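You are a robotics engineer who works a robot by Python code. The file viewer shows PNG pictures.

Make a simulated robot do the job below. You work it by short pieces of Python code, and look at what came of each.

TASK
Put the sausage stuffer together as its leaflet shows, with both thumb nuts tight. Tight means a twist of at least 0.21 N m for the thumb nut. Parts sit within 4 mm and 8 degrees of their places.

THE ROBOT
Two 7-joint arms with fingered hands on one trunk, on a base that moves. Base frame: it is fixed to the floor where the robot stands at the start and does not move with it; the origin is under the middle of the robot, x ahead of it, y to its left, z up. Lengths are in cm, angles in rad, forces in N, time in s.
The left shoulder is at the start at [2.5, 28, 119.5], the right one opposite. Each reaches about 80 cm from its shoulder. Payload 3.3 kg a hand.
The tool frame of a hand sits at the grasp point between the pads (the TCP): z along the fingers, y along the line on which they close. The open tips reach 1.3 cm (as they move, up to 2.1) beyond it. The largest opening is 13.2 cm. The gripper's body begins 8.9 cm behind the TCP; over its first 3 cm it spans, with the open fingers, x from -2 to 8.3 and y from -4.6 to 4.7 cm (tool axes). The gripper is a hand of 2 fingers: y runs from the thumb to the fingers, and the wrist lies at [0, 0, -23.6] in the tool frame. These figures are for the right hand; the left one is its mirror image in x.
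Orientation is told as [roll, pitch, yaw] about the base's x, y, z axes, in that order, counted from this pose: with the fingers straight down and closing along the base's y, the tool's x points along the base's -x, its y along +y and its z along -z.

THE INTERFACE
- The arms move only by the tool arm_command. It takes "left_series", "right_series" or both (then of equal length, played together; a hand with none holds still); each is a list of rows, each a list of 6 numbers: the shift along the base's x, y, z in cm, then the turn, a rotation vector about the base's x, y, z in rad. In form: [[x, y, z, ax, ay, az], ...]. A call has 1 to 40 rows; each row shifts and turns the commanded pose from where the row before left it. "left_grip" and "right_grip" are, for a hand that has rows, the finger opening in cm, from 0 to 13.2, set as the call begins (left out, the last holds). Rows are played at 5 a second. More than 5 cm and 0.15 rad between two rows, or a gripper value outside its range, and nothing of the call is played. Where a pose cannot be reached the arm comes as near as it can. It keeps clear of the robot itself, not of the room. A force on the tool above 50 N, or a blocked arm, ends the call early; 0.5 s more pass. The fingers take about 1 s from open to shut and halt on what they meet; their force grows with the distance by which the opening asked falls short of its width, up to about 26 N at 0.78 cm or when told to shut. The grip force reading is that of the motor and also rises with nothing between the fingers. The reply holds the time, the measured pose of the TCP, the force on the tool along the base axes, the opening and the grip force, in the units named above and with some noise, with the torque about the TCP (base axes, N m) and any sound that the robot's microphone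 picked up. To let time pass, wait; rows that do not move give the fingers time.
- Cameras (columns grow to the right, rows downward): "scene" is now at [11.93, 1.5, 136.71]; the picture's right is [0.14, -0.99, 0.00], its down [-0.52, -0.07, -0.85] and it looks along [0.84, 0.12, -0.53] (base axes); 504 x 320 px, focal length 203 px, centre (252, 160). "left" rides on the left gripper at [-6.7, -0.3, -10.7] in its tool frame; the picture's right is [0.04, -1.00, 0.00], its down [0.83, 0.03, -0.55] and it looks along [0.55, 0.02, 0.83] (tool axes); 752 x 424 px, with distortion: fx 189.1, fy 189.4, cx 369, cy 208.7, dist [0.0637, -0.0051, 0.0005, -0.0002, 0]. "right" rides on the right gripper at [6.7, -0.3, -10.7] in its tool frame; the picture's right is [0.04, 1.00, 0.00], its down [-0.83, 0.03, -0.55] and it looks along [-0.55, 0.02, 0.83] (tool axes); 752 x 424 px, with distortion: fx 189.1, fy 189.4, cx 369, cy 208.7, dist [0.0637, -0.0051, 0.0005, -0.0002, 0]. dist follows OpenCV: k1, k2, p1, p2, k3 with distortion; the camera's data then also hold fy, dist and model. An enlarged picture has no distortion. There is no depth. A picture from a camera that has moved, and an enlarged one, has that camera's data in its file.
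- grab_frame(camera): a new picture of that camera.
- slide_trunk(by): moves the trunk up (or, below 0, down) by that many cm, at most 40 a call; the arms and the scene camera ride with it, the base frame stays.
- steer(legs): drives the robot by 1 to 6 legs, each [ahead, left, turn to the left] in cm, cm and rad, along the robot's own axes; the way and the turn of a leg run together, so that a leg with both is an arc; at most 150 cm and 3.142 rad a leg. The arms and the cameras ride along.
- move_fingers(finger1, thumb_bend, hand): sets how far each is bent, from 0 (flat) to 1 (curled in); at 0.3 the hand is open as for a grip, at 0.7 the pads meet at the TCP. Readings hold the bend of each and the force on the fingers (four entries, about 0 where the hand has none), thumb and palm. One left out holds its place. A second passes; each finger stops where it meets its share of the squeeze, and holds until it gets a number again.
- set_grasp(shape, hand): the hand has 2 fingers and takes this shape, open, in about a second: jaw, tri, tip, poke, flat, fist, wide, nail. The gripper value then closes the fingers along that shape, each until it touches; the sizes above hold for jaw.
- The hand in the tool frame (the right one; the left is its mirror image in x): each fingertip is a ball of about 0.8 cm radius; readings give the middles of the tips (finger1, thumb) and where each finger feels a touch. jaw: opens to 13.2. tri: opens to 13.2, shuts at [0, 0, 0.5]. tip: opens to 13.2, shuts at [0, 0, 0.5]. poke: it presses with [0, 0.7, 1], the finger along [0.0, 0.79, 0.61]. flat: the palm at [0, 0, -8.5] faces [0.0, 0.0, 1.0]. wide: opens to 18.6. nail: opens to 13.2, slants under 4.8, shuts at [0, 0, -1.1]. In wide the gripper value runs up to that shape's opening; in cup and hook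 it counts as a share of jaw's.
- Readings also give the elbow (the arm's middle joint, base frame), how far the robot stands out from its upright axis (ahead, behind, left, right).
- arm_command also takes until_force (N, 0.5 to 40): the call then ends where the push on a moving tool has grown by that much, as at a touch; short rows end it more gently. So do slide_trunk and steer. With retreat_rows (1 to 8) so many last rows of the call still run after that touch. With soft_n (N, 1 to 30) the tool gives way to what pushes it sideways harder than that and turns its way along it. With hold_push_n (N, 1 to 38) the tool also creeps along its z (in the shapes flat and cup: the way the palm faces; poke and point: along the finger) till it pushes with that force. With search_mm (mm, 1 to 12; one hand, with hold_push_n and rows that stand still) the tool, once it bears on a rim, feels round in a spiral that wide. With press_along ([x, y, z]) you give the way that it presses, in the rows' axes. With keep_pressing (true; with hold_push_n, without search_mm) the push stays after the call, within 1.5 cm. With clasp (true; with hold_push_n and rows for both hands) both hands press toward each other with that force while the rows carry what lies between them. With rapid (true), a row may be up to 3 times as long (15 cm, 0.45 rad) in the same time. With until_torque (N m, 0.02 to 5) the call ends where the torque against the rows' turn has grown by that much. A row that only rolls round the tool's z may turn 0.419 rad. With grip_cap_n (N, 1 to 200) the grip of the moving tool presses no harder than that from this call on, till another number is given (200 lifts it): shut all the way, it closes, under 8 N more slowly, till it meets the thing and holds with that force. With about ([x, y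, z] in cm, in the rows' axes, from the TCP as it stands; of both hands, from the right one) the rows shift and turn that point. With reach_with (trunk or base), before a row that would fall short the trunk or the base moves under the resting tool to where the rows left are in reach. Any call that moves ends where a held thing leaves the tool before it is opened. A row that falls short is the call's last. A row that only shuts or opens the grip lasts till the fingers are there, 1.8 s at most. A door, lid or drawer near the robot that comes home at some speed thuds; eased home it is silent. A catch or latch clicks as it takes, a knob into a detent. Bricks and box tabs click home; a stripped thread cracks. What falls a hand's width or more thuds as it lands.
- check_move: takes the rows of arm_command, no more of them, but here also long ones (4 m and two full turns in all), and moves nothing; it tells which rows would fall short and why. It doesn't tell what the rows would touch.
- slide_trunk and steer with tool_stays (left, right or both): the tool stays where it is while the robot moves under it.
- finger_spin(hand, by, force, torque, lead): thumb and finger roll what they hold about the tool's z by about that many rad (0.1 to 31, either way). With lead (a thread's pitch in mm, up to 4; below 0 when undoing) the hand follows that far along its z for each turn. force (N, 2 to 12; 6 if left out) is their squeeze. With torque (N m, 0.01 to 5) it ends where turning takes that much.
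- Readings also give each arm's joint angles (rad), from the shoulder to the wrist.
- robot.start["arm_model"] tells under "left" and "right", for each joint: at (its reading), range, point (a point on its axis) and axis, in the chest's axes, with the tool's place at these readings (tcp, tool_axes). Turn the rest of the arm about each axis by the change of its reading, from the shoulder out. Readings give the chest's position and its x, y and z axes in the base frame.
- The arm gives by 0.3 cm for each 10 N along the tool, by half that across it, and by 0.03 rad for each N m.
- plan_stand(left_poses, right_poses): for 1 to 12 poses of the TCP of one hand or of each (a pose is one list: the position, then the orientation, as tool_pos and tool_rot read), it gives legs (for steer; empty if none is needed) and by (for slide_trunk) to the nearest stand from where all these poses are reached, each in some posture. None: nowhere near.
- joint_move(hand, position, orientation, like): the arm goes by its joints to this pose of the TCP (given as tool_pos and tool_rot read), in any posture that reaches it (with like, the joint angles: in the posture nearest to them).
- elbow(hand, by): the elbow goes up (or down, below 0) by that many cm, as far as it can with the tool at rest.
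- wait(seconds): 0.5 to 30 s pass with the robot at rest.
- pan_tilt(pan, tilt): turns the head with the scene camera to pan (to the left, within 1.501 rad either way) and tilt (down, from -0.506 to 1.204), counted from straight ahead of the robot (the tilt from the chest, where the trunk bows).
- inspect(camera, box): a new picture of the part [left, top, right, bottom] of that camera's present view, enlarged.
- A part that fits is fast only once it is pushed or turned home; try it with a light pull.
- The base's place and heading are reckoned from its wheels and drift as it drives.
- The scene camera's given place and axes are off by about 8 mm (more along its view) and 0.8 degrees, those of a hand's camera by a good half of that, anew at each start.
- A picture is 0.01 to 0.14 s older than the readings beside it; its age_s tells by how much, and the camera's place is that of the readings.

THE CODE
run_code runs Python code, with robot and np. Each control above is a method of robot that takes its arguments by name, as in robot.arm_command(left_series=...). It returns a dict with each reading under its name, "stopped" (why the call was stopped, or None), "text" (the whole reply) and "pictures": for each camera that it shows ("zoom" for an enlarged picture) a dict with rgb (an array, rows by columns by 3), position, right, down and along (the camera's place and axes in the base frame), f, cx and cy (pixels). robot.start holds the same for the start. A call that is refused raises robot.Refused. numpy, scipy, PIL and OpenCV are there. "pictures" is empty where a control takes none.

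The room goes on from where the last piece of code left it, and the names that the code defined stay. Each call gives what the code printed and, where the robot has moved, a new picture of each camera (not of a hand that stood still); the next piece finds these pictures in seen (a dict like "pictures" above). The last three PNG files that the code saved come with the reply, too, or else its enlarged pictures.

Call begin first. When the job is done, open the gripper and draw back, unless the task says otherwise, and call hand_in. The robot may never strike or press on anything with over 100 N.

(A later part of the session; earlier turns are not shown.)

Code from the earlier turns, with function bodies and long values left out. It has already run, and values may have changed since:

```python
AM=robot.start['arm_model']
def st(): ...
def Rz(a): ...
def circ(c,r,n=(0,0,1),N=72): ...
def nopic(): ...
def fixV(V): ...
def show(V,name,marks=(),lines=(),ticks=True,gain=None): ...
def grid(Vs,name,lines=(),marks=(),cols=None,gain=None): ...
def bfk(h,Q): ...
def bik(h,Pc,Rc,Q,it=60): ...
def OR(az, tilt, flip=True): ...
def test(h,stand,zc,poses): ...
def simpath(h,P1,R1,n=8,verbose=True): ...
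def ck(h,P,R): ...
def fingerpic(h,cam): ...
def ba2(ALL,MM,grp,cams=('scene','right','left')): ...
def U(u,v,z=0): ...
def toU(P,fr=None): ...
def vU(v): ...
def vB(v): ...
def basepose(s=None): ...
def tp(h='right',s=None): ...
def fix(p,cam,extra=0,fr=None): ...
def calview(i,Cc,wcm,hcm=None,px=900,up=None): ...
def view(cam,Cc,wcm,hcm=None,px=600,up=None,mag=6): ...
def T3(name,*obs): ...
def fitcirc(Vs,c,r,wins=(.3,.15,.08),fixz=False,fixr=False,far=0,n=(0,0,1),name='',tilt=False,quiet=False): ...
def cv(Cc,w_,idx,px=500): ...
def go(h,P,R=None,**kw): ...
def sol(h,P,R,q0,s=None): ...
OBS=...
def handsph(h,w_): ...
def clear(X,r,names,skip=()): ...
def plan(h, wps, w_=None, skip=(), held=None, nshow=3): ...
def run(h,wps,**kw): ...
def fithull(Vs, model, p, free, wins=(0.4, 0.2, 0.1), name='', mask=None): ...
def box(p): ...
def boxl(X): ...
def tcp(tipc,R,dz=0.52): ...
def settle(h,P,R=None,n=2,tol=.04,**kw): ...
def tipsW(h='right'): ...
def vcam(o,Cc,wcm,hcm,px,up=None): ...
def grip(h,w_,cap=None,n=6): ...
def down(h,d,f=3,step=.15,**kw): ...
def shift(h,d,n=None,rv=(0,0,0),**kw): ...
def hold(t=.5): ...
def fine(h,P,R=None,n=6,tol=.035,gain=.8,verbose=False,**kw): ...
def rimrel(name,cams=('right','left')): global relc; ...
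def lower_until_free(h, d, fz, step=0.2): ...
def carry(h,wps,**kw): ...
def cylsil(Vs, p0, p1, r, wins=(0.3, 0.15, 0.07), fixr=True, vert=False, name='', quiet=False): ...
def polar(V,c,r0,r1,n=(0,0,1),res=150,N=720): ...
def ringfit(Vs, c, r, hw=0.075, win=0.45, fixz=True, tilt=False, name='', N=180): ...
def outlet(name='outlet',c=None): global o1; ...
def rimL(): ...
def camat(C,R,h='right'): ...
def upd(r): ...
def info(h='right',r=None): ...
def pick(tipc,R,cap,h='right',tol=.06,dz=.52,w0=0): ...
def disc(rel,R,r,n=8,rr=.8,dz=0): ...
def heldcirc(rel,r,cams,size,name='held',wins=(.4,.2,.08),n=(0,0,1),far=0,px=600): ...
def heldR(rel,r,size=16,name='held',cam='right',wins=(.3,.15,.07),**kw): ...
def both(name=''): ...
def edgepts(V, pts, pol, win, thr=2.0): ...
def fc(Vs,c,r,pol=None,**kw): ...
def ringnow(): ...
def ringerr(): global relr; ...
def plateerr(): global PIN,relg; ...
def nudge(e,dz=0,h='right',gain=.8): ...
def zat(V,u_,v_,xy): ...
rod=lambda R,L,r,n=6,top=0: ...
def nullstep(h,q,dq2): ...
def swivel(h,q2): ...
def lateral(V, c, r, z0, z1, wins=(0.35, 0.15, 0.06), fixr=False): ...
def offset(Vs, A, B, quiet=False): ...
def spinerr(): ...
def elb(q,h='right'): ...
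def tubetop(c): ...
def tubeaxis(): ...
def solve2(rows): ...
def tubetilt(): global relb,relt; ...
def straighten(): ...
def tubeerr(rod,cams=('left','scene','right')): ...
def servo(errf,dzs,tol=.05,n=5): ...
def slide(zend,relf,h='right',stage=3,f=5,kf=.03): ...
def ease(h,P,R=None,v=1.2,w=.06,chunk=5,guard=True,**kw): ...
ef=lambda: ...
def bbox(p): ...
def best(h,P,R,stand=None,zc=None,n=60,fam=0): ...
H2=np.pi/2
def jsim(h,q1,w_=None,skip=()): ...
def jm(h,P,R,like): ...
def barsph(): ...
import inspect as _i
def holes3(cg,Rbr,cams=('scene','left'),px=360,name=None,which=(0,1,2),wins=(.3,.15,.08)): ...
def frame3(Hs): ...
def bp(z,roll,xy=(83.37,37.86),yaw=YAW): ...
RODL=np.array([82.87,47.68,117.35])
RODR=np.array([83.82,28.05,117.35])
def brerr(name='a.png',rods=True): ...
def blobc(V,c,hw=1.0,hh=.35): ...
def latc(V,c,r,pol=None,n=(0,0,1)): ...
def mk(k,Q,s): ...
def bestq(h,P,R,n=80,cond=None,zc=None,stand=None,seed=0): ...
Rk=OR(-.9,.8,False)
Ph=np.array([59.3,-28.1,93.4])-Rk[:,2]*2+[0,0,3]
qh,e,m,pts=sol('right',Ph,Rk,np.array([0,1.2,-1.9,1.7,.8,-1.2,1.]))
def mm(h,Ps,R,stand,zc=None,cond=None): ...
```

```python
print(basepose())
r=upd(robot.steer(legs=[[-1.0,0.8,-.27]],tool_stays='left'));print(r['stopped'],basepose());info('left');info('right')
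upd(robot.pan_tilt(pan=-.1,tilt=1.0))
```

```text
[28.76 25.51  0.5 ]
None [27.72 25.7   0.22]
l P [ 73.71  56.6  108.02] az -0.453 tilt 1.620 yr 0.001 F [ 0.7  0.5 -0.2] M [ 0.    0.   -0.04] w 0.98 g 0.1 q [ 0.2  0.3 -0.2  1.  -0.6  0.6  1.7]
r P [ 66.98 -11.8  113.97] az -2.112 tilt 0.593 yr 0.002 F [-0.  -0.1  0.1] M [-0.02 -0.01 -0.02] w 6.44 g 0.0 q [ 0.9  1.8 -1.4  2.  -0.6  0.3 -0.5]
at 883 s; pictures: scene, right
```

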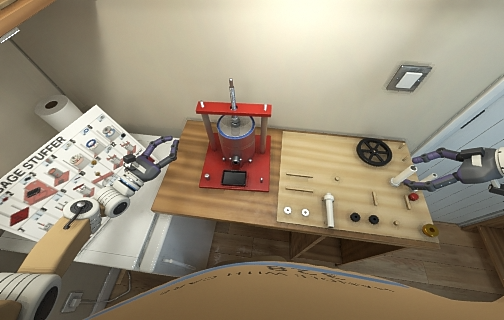

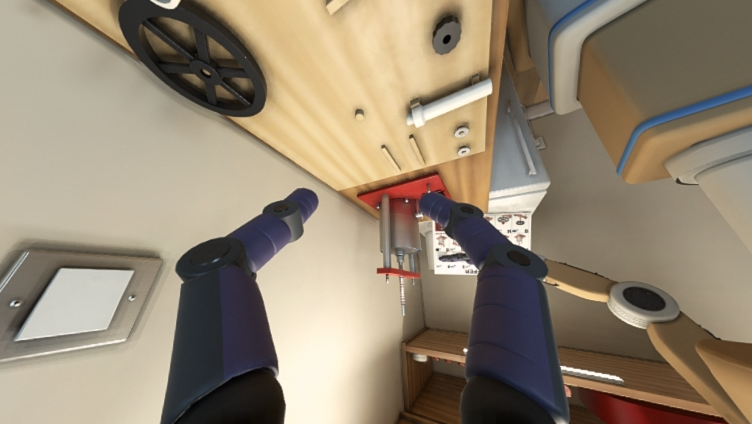

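```python
Vs=[view(c,Q+[0,0,-1],7,px=400) for c in ('scene','left') for Q in (RODL,RODR)]
Vb=view('scene',[59.3,-28.1,92.3],8,px=400);Vc=view('scene',[71.3,-27,92],8,px=400)
grid(Vs[:2]+[Vb]+Vs[2:]+[Vc],'a.png',cols=3,lines=[circ(RODL,.3),circ(RODR,.3),circ([59.3,-28.1,93.4],1.9),circ([71.3,-27,92.4],1.35)]);nopic()
Rk=OR(.6,.8,False);Ph=np.array([59.3,-28.1,93.4])-Rk[:,2]*1.5+[0,0,3]
plan('right',[([63,-20,110],OR(.8,.7,False)),([59,-28,103],Rk),(Ph,Rk),([59.3,-28.1,93.2],Rk)],skip=('bush',))
```

```text
-> [ 63. -20. 110.] margin 0.54 [ 0.3  1.9 -1.5  1.8  0.3  0.4 -0.4] nozB-tip 10.9; nozS-tip 11.4; cap-tip 17.1
 -> [ 59. -28. 103.] margin 0.45 [-0.3  1.5 -1.5  1.3  1.   0.4 -0.1] nozS-tip 10.0; nozB-tip 10.9; table-tip 11.0
 -> [ 58.41 -28.71  97.45] margin 0.46 [-0.4  1.3 -1.2  1.   0.9  0.5 -0.1] table-tip 5.4; cap-tip 10.2; nozS-tip 11.6
 -> [ 59.3 -28.1  93.2] margin 0.60 [-0.3  1.1 -1.1  0.7  0.7  0.7 -0.2] table-tip 1.2; cap-tip 8.1; nozS-tip 11.2
  check: every row is in reach
at 883 s; pictures: scene, a.png, none.png
```

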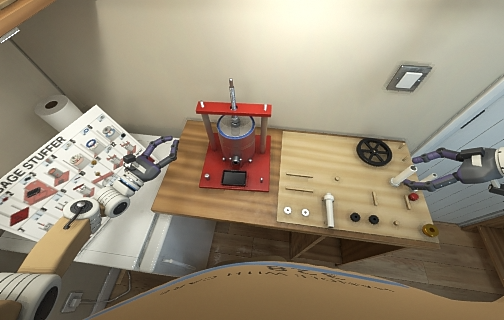

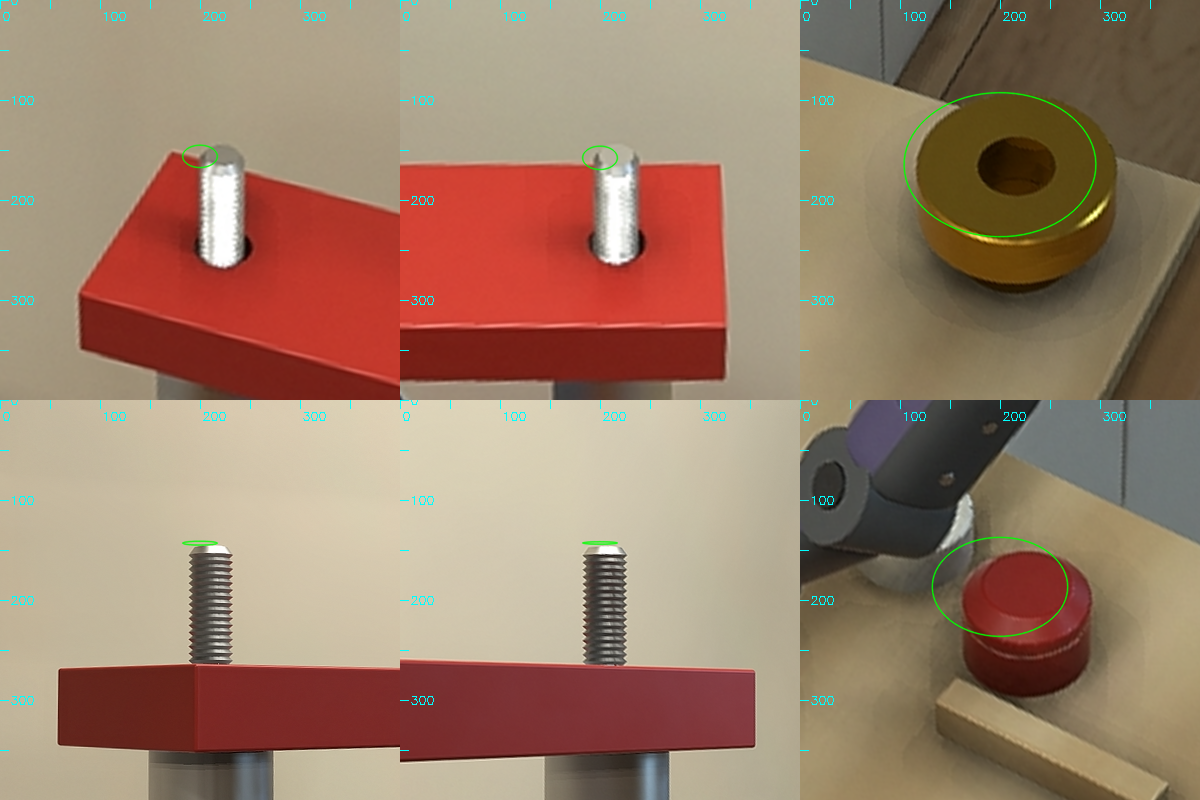

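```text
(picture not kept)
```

```python
carry('right',[([63,-20,110],OR(.8,.7,False)),([59,-28,103],Rk),(Ph,Rk)],v=2,w=.08)
Vs=[view('scene',[59.1,-28.3,92.5],7,px=500),view('right',[59.1,-28.3,92.5],7,px=500)]
c,r_=fc(Vs,[59.1,-28.3,93.4],.78,None,name='bore')
grid(Vs,'a.png',lines=[circ(c,r_),circ(c-[0,0,.1],2.0),circ(c-[0,0,1.3],2.0)]);nopic()
```

```text
>> t=889.3 right hand out of reach, approached as far as the arm can: row 1
  >> t=891.2 right hand out of reach, approached as far as the arm can: row 1
  >> t=892.7 right hand out of reach, approached as far as the arm can: row 1
r P [ 58.42 -28.75  97.47] az -2.545 tilt 0.803 yr -0.001 F [-0.  -1.3  0.8] M [-0.02  0.02  0.03] w 6.44 g 0.1 q [ 0.1  1.1 -2.4  0.6  1.4  0.   0.4]
bore         [ 58.99 -28.19  93.39] r 0.770 med 0.003 n 205
at 893 s; pictures: scene, right, a.png, none.png
```

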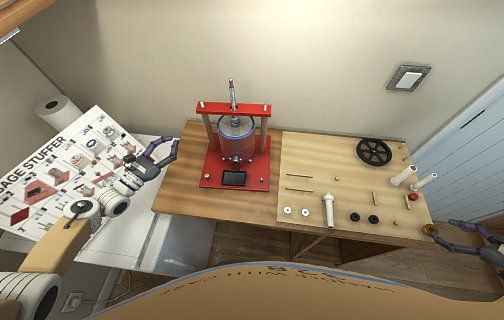

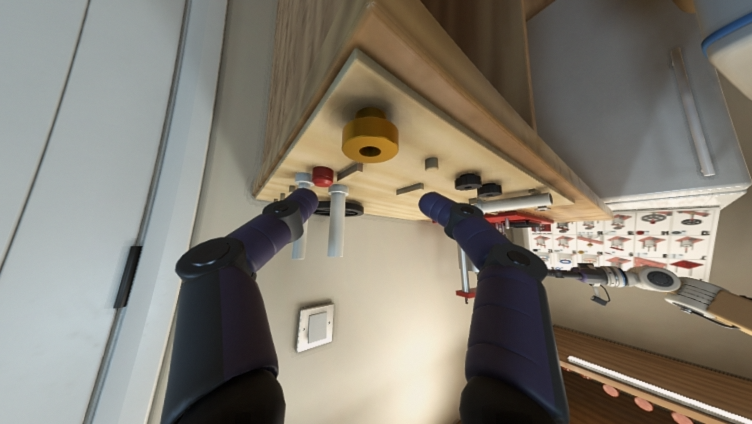

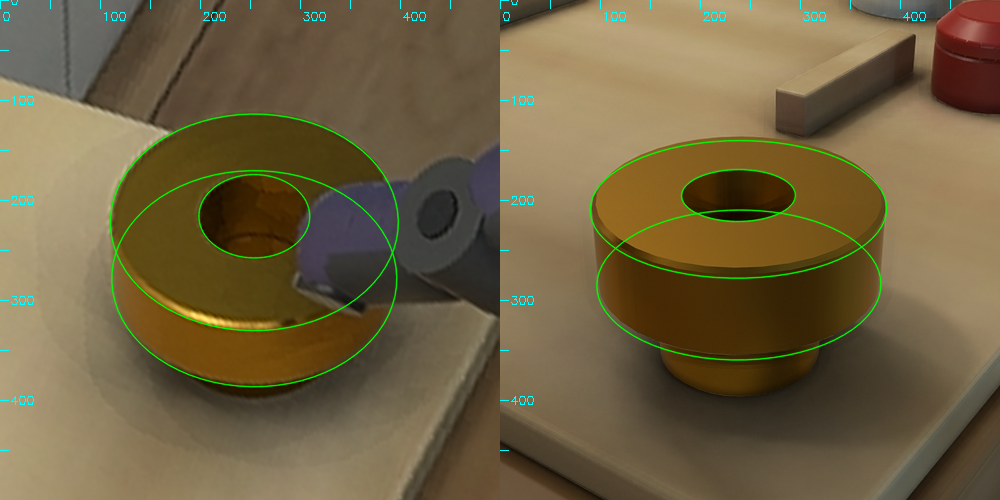

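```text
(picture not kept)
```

```python
P,R=tp('right');q=np.array(st()['right_joint angles']);print(q)
qn,e,m,pts=sol('right',P,R,np.array([-.4,1.3,-1.2,1,.9,.5,-.1]));print(qn,m)
jsim('right',qn)
g=tcp([58.99,-28.19,92.95],Rk);print(robot.check_move(right_series=[list(map(float,np.r_[vB(g-P),0,0,0]))])['text'][:200])
```

```text
[ 0.14  1.13 -2.44  0.6   1.44  0.03  0.45]
[-0.41  1.28 -1.2   0.99  0.91  0.55 -0.08] 0.5600446752463707
  joint path: bush-tip 2.6; table-tip 3.5; cap-tip 10.2; nozS-tip 12.2 min q2 1.13
every row is in reach
right fingertips at the last pose, as now bent (base frame): [[60.1, -15.3, 93.0], [65.7, -21.3, 93.0]]
at 893 s; pictures: scene
```

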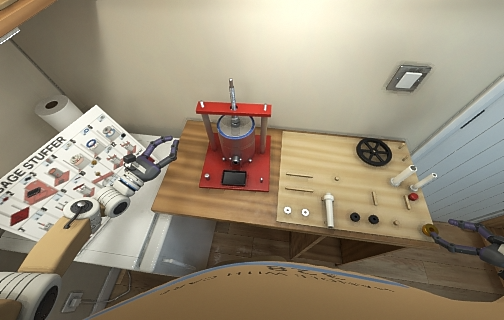

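```python
src=_i.getsource(ease).replace("and q[6]>0:","and q[6]>1.6:");exec(src)
jm('right',P+[0,0,1],R,qn);info()
fine('right',tcp([58.99,-28.19,92.95],Rk)+[0,0,2.2],Rk,n=3,tol=.06)
Vs=[view('scene',[59.1,-28.3,92.5],7,px=500),view('right',[59.1,-28.3,92.5],7,px=500)]
c,r_=fc(Vs,[59.0,-28.2,93.4],.77,None,name='bore')
ok=pick(c-[0,0,.45],Rk,14);print(tipsW())
Vs=[view('scene',[59.1,-28.3,92.5],8,px=500),view('right',[59.1,-28.3,92.5],8,px=500)]
grid(Vs,'a.png',lines=[circ(c,r_)]);nopic()
```

```text
r P [ 58.44 -28.61  98.46] az -2.545 tilt 0.802 yr 0.000 F [-0.2  0.1 -0.2] M [-0.02  0.   -0.03] w 6.44 g 0.0 q [-0.4  1.3 -1.2  1.   1.   0.5 -0.1]
bore         [ 58.95 -28.12  93.47] r 0.771 med 0.008 n 170 
pos err [ 0.07 -0.05 -0.03]
r P [ 58.57 -28.28  93.4 ] az -2.537 tilt 0.798 yr -0.006 F [ 0.2 -0.8 -0.2] M [0.02 0.06 0.  ] w 3.51 g 14.0 q [-0.3  1.1 -1.2  0.7  0.8  0.7 -0.1]
  forces [11.9, 0.1, 0.1, 0.0, 12.2, 0.1] touch [[-0.03, 1.88, 0.37], [0.04, -2.09, 0.53]]
[[ 57.54 -26.21  93.06]
 [ 60.36 -30.29  93.16]]
at 906 s; pictures: scene, right, a.png, none.png
```

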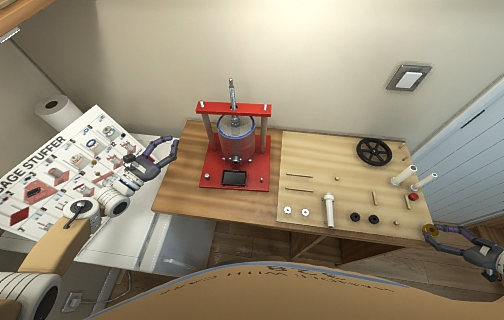

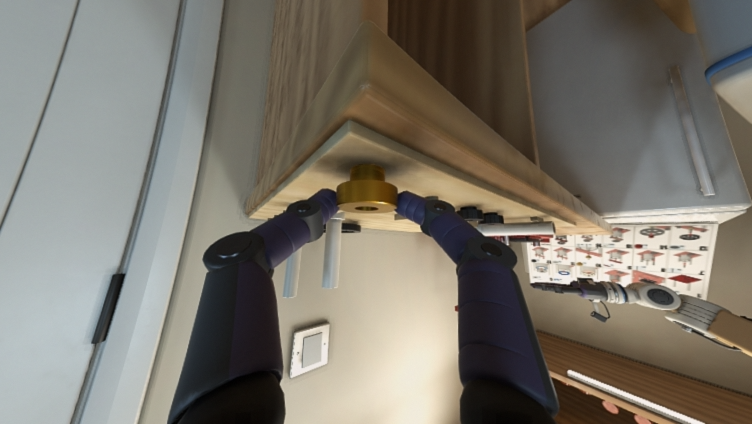

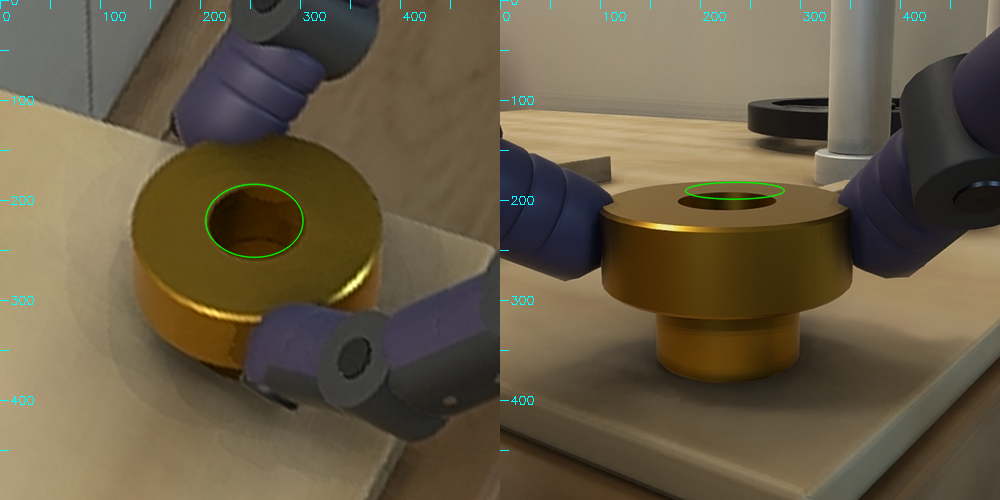

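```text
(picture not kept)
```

```python
shift('right',[0,0,2.4],n=6);hold(.5);info()
P,R=tp('right');c0=P+[.4,.1,0]
Vs=[view('scene',c0-[0,0,1],8,px=500),view('right',c0-[0,0,1],8,px=500)]
c,r_=fc(Vs,c0,.77,None,name='bore');brel=R.T@(c-P);print(brel)
grid(Vs,'a.png',lines=[circ(c,r_),circ(c-[0,0,2.5],1.15)]);nopic()
Rt=OR(1.15,.8,False);Rt2=OR(1.15,.95,False)
plan('right',[(P+[0,0,7],Rk),([64,-12,110],OR(.8,.8,False)),([72,8,118],OR(1.0,.9,False)),([79,22,126],Rt2),([83.1,37,128.5],Rt),([83.1,37,116.5],Rt)],skip=('bush',),w_=3.5)
```

```text
r P [ 58.55 -28.39  95.76] az -2.536 tilt 0.797 yr -0.005 F [-0.1  0.7 -1.2] M [-0.01  0.03 -0.05] w 3.51 g 13.8 q [-0.4  1.2 -1.2  0.9  0.9  0.6 -0.1]
bore         [ 58.86 -28.25  95.72] r 0.772 med 0.006 n 195 
[-0.2  -0.06  0.27]
 -> [ 58.55 -28.39 102.76] margin 0.44 [-0.4  1.5 -1.4  1.3  1.   0.4 -0.1] table-tip 5.2; cap-tip 10.1; nozS-tip 12.6
 -> [ 64. -12. 110.] margin 0.47 [-0.   1.8 -1.2  2.   0.4  0.2 -0.4] table-tip 11.3; nozS-tip 11.4; nozB-tip 11.4
 -> [ 72.   8. 118.] margin 0.29 [ 0.4  1.4 -0.7  2.2 -0.5 -0.2 -0.3] nozB-j2 13.7; nozS-j1 16.8; noz-tip 17.9
 -> [ 79.  22. 126.] margin 0.32 [ 1.2  0.9 -1.1  1.9 -0.8 -0.1 -0.1] rodR-tip 9.8; shelf-j5 9.9; bridge0-tip 10.8
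 -> [ 83.1  37.  128.5] margin 0.56 [ 1.6  0.3 -1.4  1.3 -0.9 -0.1  0. ] spindleA-tip 2.6; shelf-j5 3.1; rodR-tip 8.5
 -> [ 83.1  37.  116.5] margin 0.58 [ 1.3  0.3 -1.3  1.2 -0.8 -0.2 -0.3] bridge2-tip 0.2; bridgeM-tip 0.2; bridge3-tip 0.6
  check: every row is in reach
at 908 s; pictures: scene, right, a.png, none.png
```

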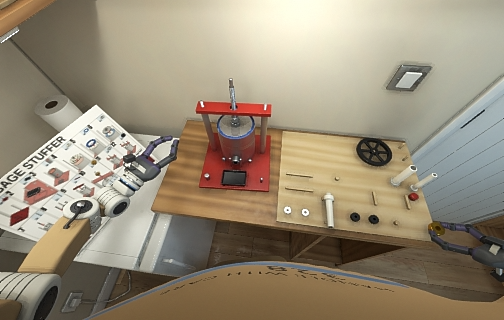

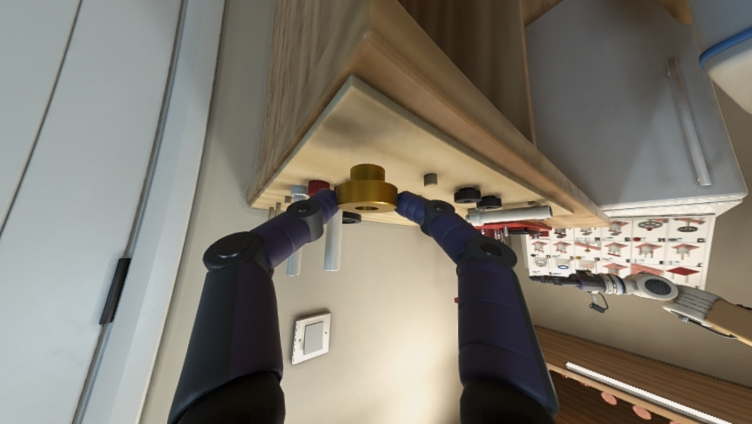

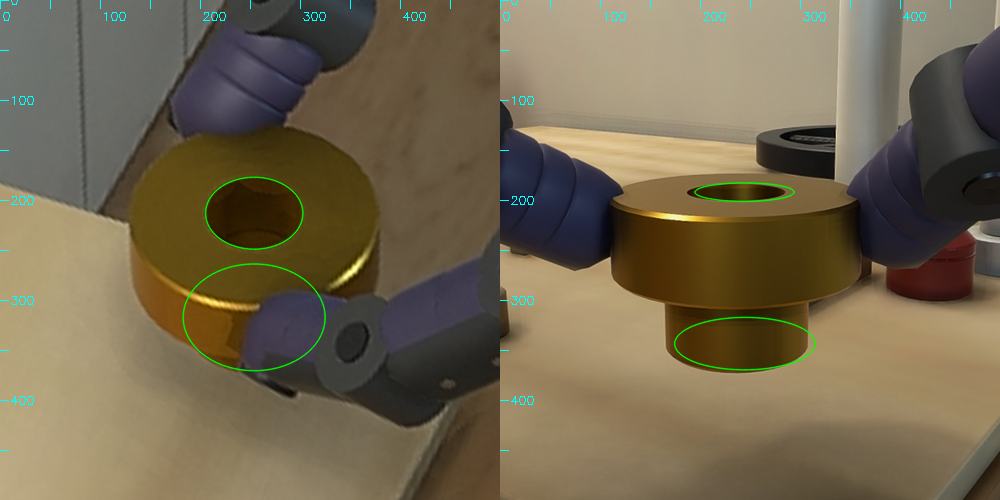

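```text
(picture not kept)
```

```python
Rl=OR(-.55,1.7,False);Pl=camat((66,62,125),Rl,'left');plan('left',[(Pl,Rl)])
carry('left',[(Pl,Rl)],v=2)
ok=carry('right',[(P+[0,0,7],Rk),([64,-12,110],OR(.8,.8,False)),([72,8,118],OR(1.0,.9,False)),([79,22,126],Rt2),([82,32,128.8],OR(1.15,.85,False))],v=1.8,w=.06)
```

```text
-> [ 75.94  56.26 119.73] margin 0.69 [ 0.3  0.3 -0.   1.3 -0.8  0.4  1.8] bridge5-tip 7.7; tubeL-tip 9.0; rodL-tip 9.2
  check: every row is in reach
l P [ 75.81  56.27 119.84] az -0.555 tilt 1.700 yr -0.004 F [-0.6  0.5  0.4] M [-0.02  0.02  0.  ] w 0.98 g 0.1 q [ 0.3  0.4 -0.1  1.3 -0.7  0.4  1.9]
r P [ 81.79  32.15 128.8 ] az -1.986 tilt 0.853 yr -0.001 F [ 0.2 -0.  -1.7] M [-0.   -0.03 -0.01] w 3.46 g 13.8 q [ 1.2  0.4 -0.8  1.5 -1.3 -0.4 -0.2]
at 936 s; pictures: scene, right, left
```

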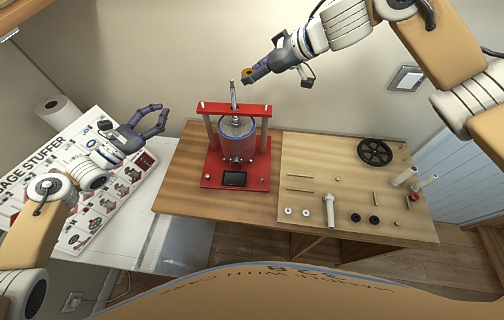

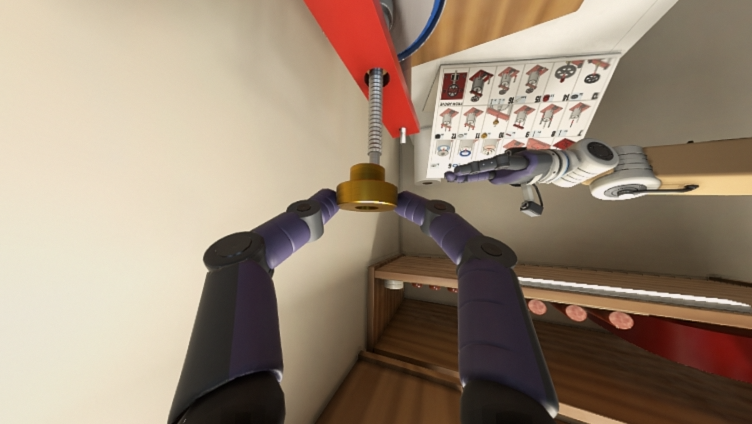

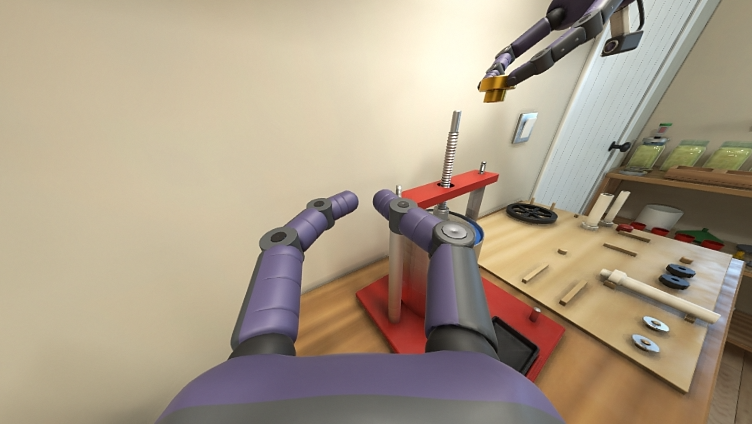

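```python
Vs=[view(c,[83.3,37.5,124],6,px=450) for c in ('left','scene')]
a,b,rr=cylsil(Vs,np.array([83.35,37.45,123]),np.array([83.35,37.45,124.8]),.5,vert=True,name='pin');PIN=a[:2].copy()
carry('right',[(np.r_[PIN,128.5]-Rt@brel,Rt)],v=.8,w=.04,until_force=4)
def busherr(name='a.png',cams=('left','right')):
    P,R=tp('right');c=P+R@brel
    Vs=[view(k,np.r_[PIN,c[2]-2.5],7,px=500) for k in cams]
    e=offset(Vs,(c,1.15,c[2]-2.3,c[2]-1.55),(np.r_[PIN,0],.5,123,124.7))
    grid(Vs,name,lines=[circ(c-[0,0,2.5],1.15),circ(np.r_[PIN,125.2],.5)]);nopic();return e,Vs
e,Vs=busherr()
```

```text
pin        [ 83.65  37.55 123.  ] [ 83.65  37.55 124.8 ] r 0.500 med 0.003 n 52
r P [ 83.31  37.29 128.49] az -1.982 tilt 0.800 yr 0.001 F [-0.2 -0.2 -1.8] M [-0.02  0.01 -0.01] w 3.46 g 13.9 q [ 1.3  0.2 -0.9  1.2 -1.2 -0.4 -0.3]
need [0.01 0.01]  left 0.014 (r 1.17 0.50) right -0.010 (r 1.17 0.50)
at 940 s; pictures: scene, right, a.png, none.png
```

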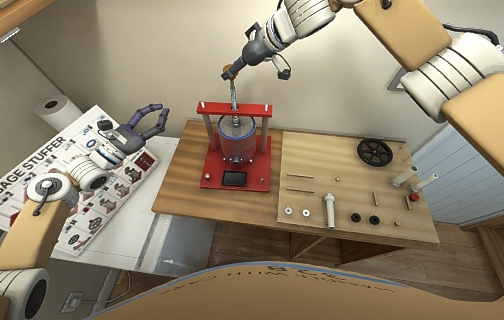

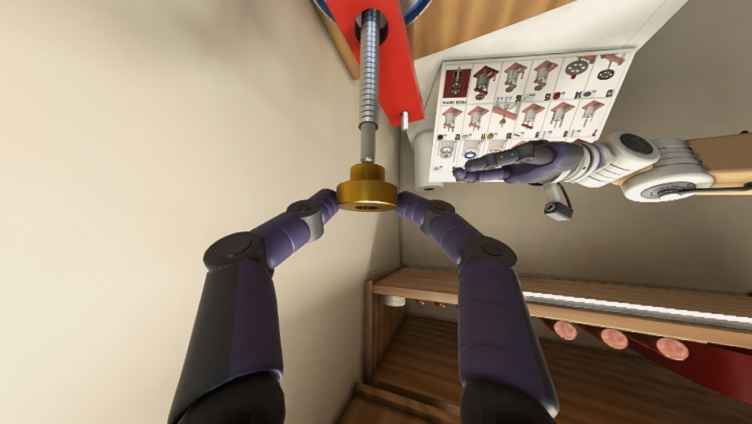

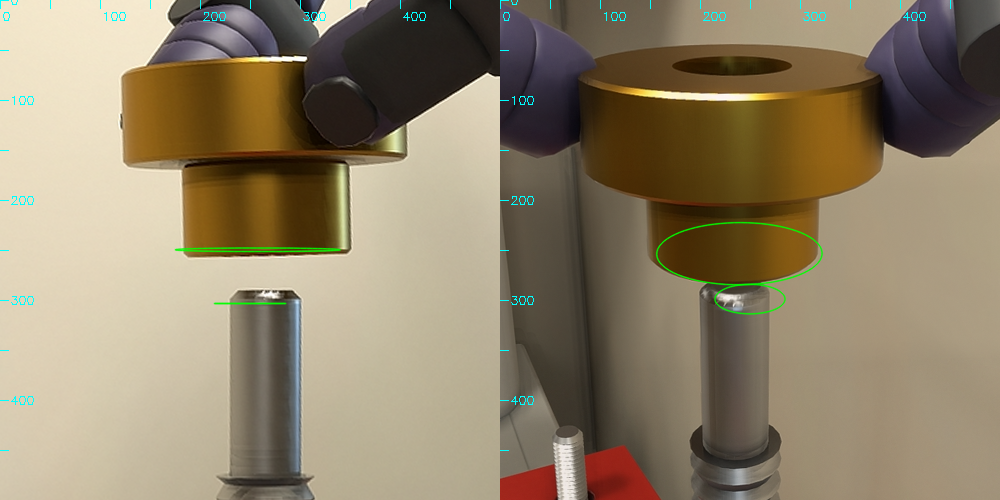

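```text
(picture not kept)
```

```python
r=down('right',2.6,f=3,step=.25);hold(.5);info()
def busherr2(name='a.png',cams=('left','right')):
    P,R=tp('right');c=P+R@brel
    Vs=[view(k,np.r_[PIN,c[2]-2.5],7,px=500) for k in cams]
    e=offset(Vs,(c,1.15,c[2]-2.3,c[2]-1.55),(np.r_[PIN,0],.66,c[2]-5.5,c[2]-3.9))
    grid(Vs,name);nopic();return e,Vs
e,Vs=busherr2()
```

```text
r P [ 83.32  37.2  125.98] az -1.984 tilt 0.802 yr 0.000 F [ 0.2 -0.  -1. ] M [-0.05  0.03  0.  ] w 3.46 g 13.8 q [ 1.3  0.2 -0.9  1.2 -1.2 -0.4 -0.3]
need [0.06 0.13]  left 0.125 (r 1.17 0.66) right -0.005 (r 1.13 0.67)
at 943 s; pictures: scene, right, a.png, none.png
```

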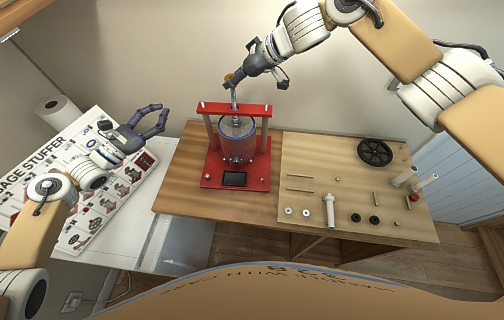

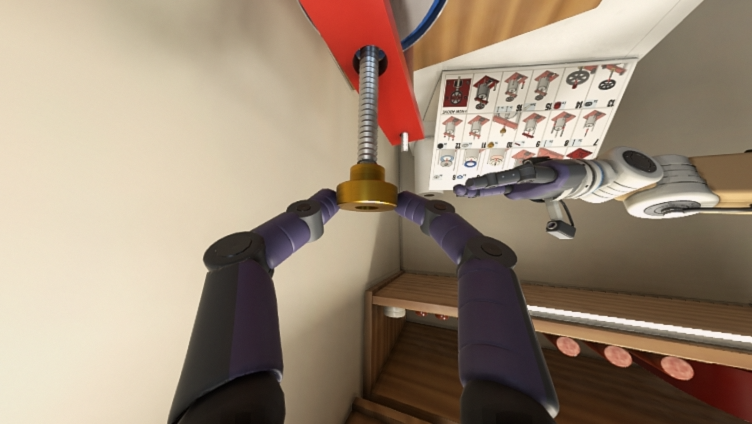

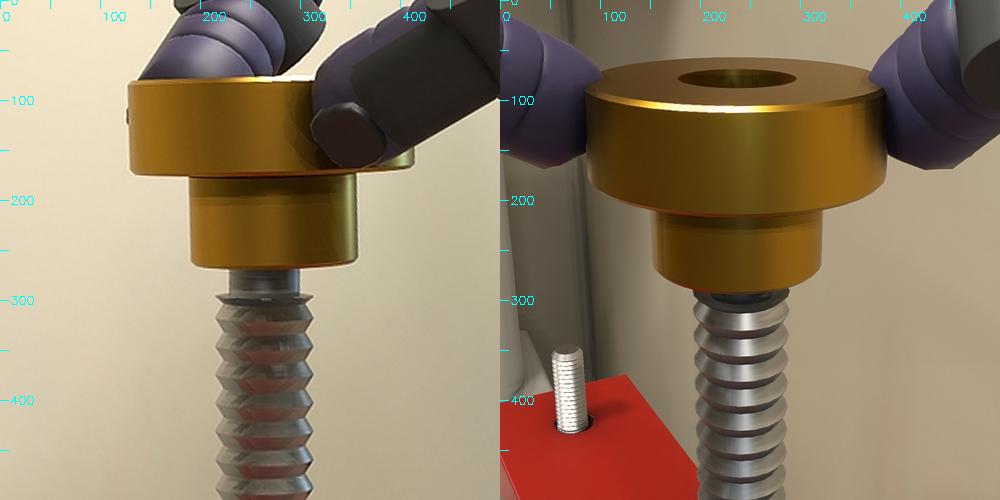

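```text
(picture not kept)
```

```python
nudge([.08,.1],-.1,gain=1);e,Vs=busherr2()
if np.linalg.norm(e)>.07: nudge(e,-.05,gain=.7);e,Vs=busherr2()
r=down('right',1.5,f=3,step=.15);hold(.5);info()
e,Vs=busherr2('b.png')
```

```text
need [-0.01  0.08]  left 0.036 (r 1.18 0.65) right 0.045 (r 1.12 0.66)
need [0.01 0.04]  left 0.031 (r 1.17 0.65) right 0.011 (r 1.13 0.66)
r P [ 83.36  37.39 124.27] az -1.985 tilt 0.800 yr 0.000 F [-1.1 -0.  -1.9] M [-0.01 -0.02 -0.02] w 3.46 g 13.9 q [ 1.2  0.2 -0.9  1.2 -1.1 -0.4 -0.3]
need [-0.05  0.02]  left -0.027 (r 1.16 0.65) right 0.051 (r 1.13 0.67)
at 948 s; pictures: scene, right, a.png, b.png, none.png
```

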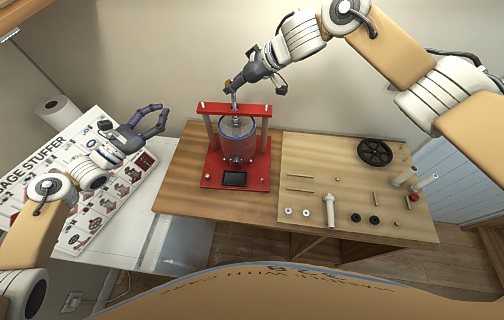

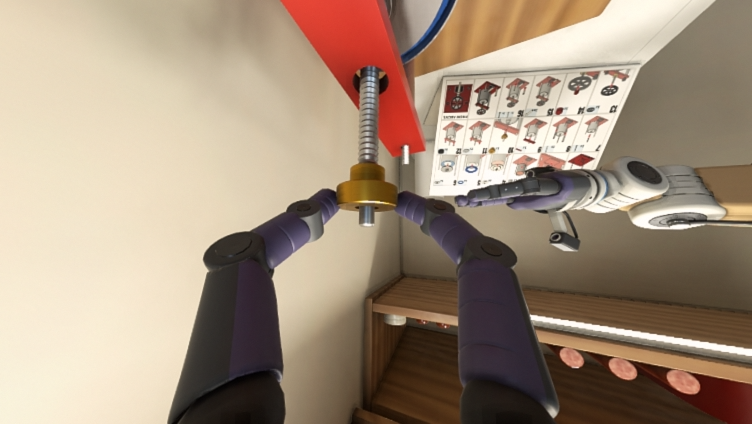

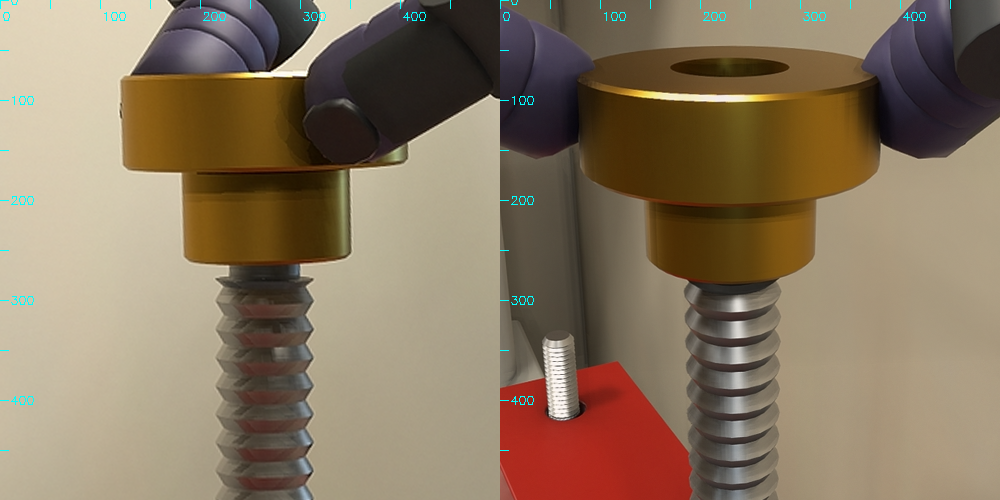

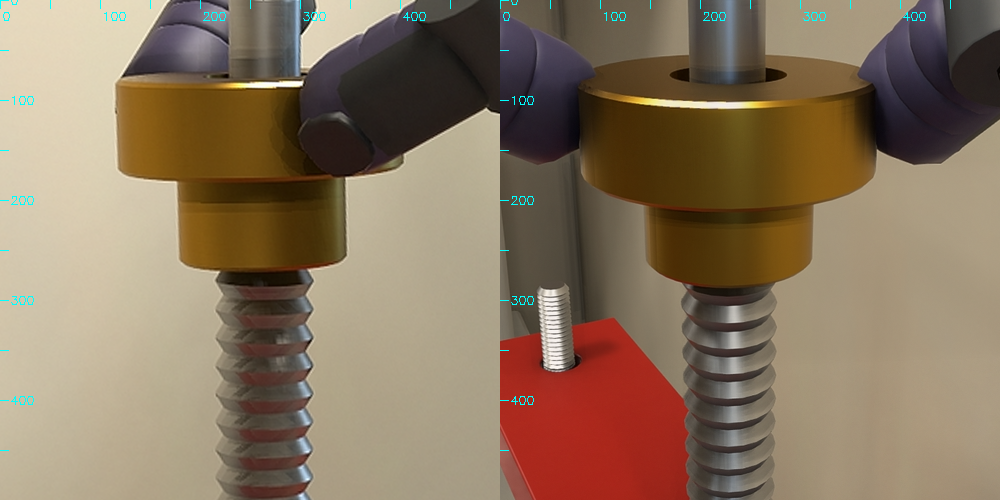

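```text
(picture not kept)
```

```python
ok=slide(118.3,brel,stage=2,f=3.5);info()
P,R=tp('right');c=P+R@brel
Vs=[view(k,np.r_[PIN,115.8],7,px=500) for k in ('left','right','scene')]
grid(Vs,'a.png');nopic()
```

```text
z 122.31 [83.55 37.33] F [-0.9 -0.6 -1.2] [ 1.2  0.2 -1.   1.2 -1.1 -0.4 -0.4]
   z 120.29 [83.47 37.3 ] F [ 1.1 -0.5 -1.3] [ 1.2  0.2 -1.   1.2 -1.  -0.4 -0.4]
   z 118.33 [83.38 37.42] F [-0.2 -1.7 -0.7] [ 1.1  0.2 -1.   1.2 -1.  -0.4 -0.4]
r P [ 83.38  37.42 118.37] az -1.984 tilt 0.800 yr -0.001 F [-0.2 -1.7 -0.7] M [-0.03 -0.01 -0.01] w 3.46 g 13.8 q [ 1.1  0.2 -1.   1.2 -1.  -0.4 -0.4]
at 953 s; pictures: scene, right, a.png, none.png
```

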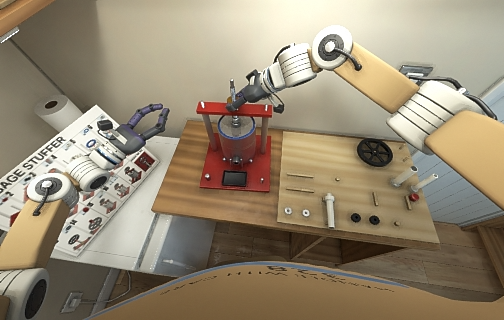

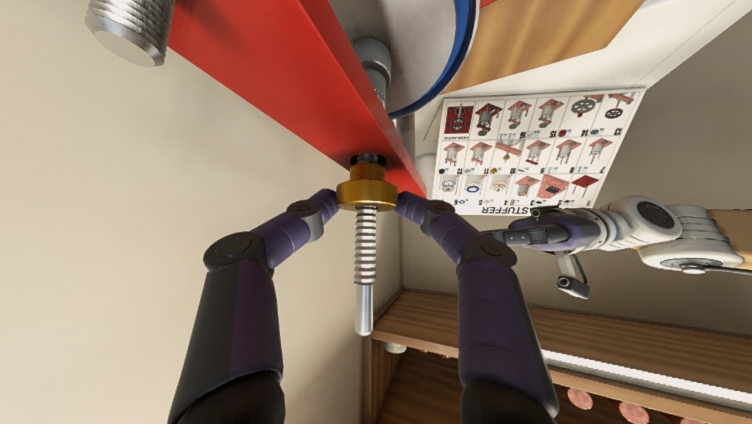

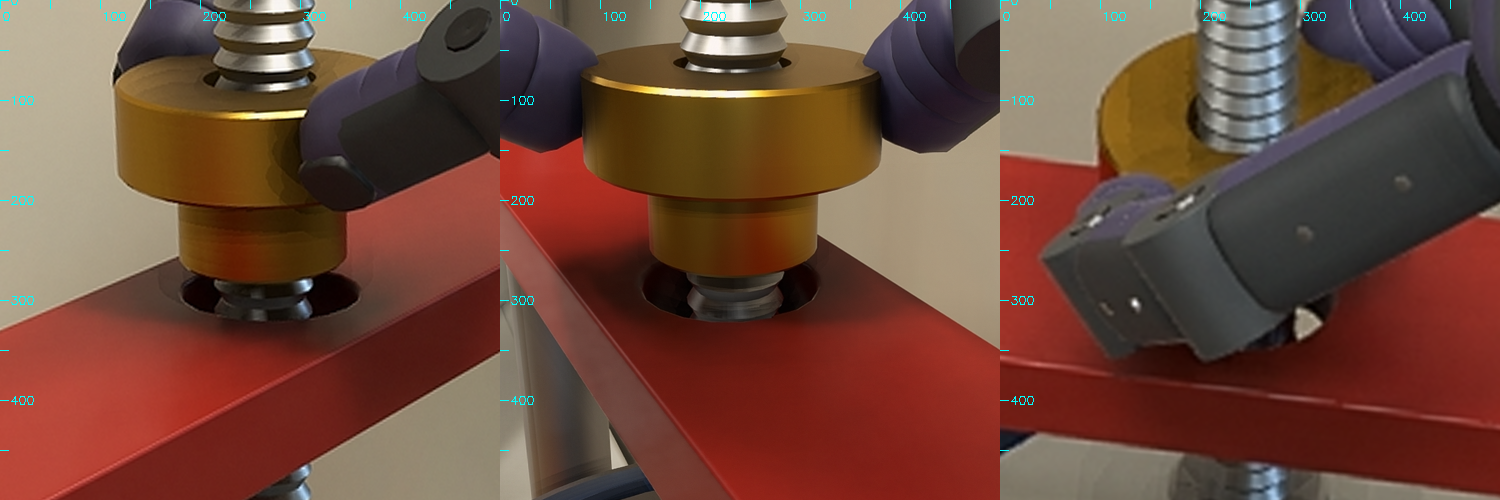

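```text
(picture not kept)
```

```python
nudge([-.07,-.08],-.1,gain=1);info()
r=down('right',2.0,f=4,step=.12);hold(.5);info()
Vs=[view(k,np.r_[PIN,115.8],7,px=500) for k in ('left','right','scene')]
grid(Vs,'a.png');nopic()
```

```text
r P [ 83.3   37.34 118.14] az -1.984 tilt 0.800 yr -0.001 F [ 1.  -0.6 -0.5] M [-0.03 -0.01 -0.04] w 3.51 g 14.0 q [ 1.1  0.2 -1.   1.2 -1.  -0.4 -0.4]
  >> t=958.1 stopped in row 17 (right hand): the force on the tool changed by as much as was asked; the commanded pose now lies on the row's line, as far along as the tool got
r P [ 83.23  37.22 116.5 ] az -1.985 tilt 0.799 yr 0.000 F [ 0.3 -0.9 -0.4] M [ 0.04 -0.03  0.  ] w 3.51 g 14.6 q [ 1.1  0.2 -1.   1.2 -0.9 -0.4 -0.5]
at 959 s; pictures: scene, right, a.png, none.png
```

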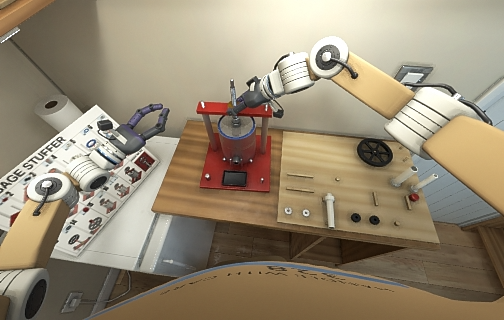

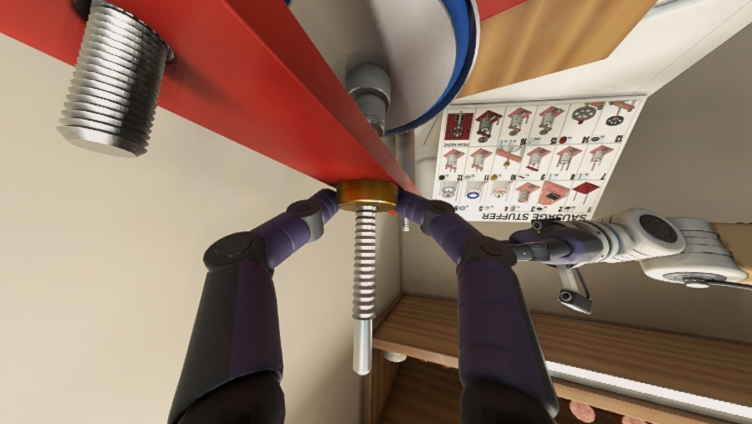

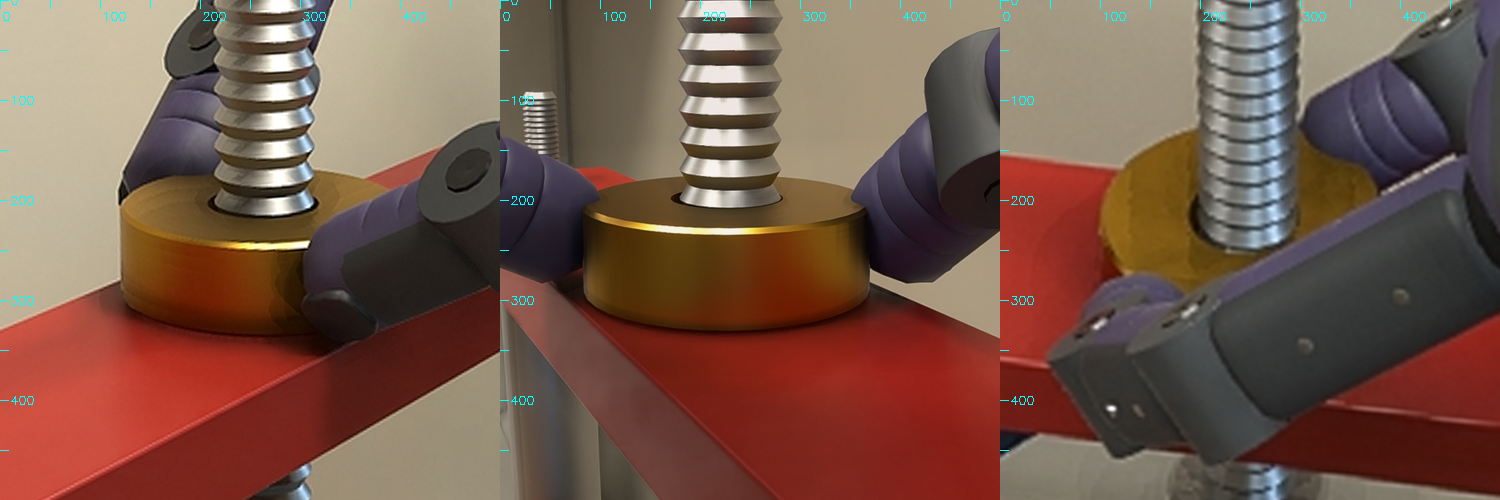

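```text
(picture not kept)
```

```python
down('right',.08,f=4);grip('right',5.5,None,6)
P,R=tp('right')
carry('right',[(P+[-.4,-.9,2.2],R),(P+[-3.5,-8,6],R)],v=1.0,until_force=4)
OBS.pop('bush');OBS['bushA']=(83.4,37.6,2.0,116.5)
Vs=[view(k,np.r_[PIN,115.8],8,px=450) for k in ('left','right','scene')]
grid(Vs,'a.png');nopic()
for stand in (tuple(basepose()),(28.8,25.5,.5),(27,26,.7),(29,28,.7),(26,28,.9)):
    print(np.round(stand,2))
    for nm,Ps in (('rodL',[[82.9,47.6,116],[82.9,47.6,120]]),('rodR',[[83.8,28,116],[83.8,28,120]]),('nut',[[61,-11,92],[61,-5,98]]),('wash',[[61,11,92],[61,17,98]])):
        print('  ',nm,[(az,'%.2f'%mm('right',Ps,OR(az,0,False),stand)[0]) for az in (-.8,0,.8,1.6,2.4)])
```

```text
r P [ 80.1   29.15 122.36] az -1.986 tilt 0.801 yr -0.001 F [-0.1 -0.3 -0.2] M [-0.   -0.02 -0.01] w 5.55 g 0.2 q [ 1.1  0.5 -0.9  1.6 -1.2 -0.4 -0.2]
[27.72 25.7   0.22]
   rodL [(-0.8, '-1.00'), (0, '-1.00'), (0.8, '-1.00'), (1.6, '-1.00'), (2.4, '-1.00')]
   rodR [(-0.8, '-1.00'), (0, '-1.00'), (0.8, '-1.00'), (1.6, '-1.00'), (2.4, '-1.00')]
   nut [(-0.8, '0.36'), (0, '0.37'), (0.8, '0.40'), (1.6, '0.38'), (2.4, '0.39')]
   wash [(-0.8, '0.24'), (0, '0.29'), (0.8, '0.31'), (1.6, '0.32'), (2.4, '0.34')]
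[28.8 25.5  0.5]
   rodL [(-0.8, '-1.00'), (0, '-1.00'), (0.8, '-1.00'), (1.6, '-1.00'), (2.4, '-1.00')]
   rodR [(-0.8, '0.16'), (0, '0.20'), (0.8, '0.21'), (1.6, '0.20'), (2.4, '0.20')]
   nut [(-0.8, '0.36'), (0, '0.36'), (0.8, '0.36'), (1.6, '0.36'), (2.4, '0.36')]
   wash [(-0.8, '0.22'), (0, '0.28'), (0.8, '0.29'), (1.6, '0.30'), (2.4, '0.32')]
[27.  26.   0.7]
   rodL [(-0.8, '-1.00'), (0, '-1.00'), (0.8, '-1.00'), (1.6, '-1.00'), (2.4, '-1.00')]
   rodR [(-0.8, '0.14'), (0, '0.17'), (0.8, '0.17'), (1.6, '0.17'), (2.4, '0.17')]
   nut [(-0.8, '0.33'), (0, '0.33'), (0.8, '0.33'), (1.6, '0.33'), (2.4, '0.33')]
   wash [(-0.8, '0.24'), (0, '0.29'), (0.8, '0.30'), (1.6, '0.31'), (2.4, '0.35')]
[29.  28.   0.7]
   rodL [(-0.8, '-1.00'), (0, '-1.00'), (0.8, '-1.00'), (1.6, '-1.00'), (2.4, '-1.00')]
   rodR [(-0.8, '0.14'), (0, '0.16'), (0.8, '0.17'), (1.6, '0.17'), (2.4, '0.17')]
   nut [(-0.8, '0.32'), (0, '0.32'), (0.8, '0.32'), (1.6, '0.32'), (2.4, '0.32')]
   wash [(-0.8, '0.24'), (0, '0.28'), (0.8, '0.29'), (1.6, '0.29'), (2.4, '0.29')]
[26.  28.   0.9]
   rodL [(-0.8, '0.10'), (0, '0.15'), (0.8, '0.17'), (1.6, '0.16'), (2.4, '0.16')]
   rodR [(-0.8, '0.04'), (0, '0.05'), (0.8, '0.05'), (1.6, '0.05'), (2.4, '0.05')]
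   nut [(-0.8, '0.41'), (0, '0.41'), (0.8, '0.41'), (1.6, '0.41'), (2.4, '0.41')]
   wash [(-0.8, '0.23'), (0, '0.23'), (0.8, '0.23'), (1.6, '0.23'), (2.4, '0.23')]
at 968 s; pictures: scene, right, a.png, none.png
```

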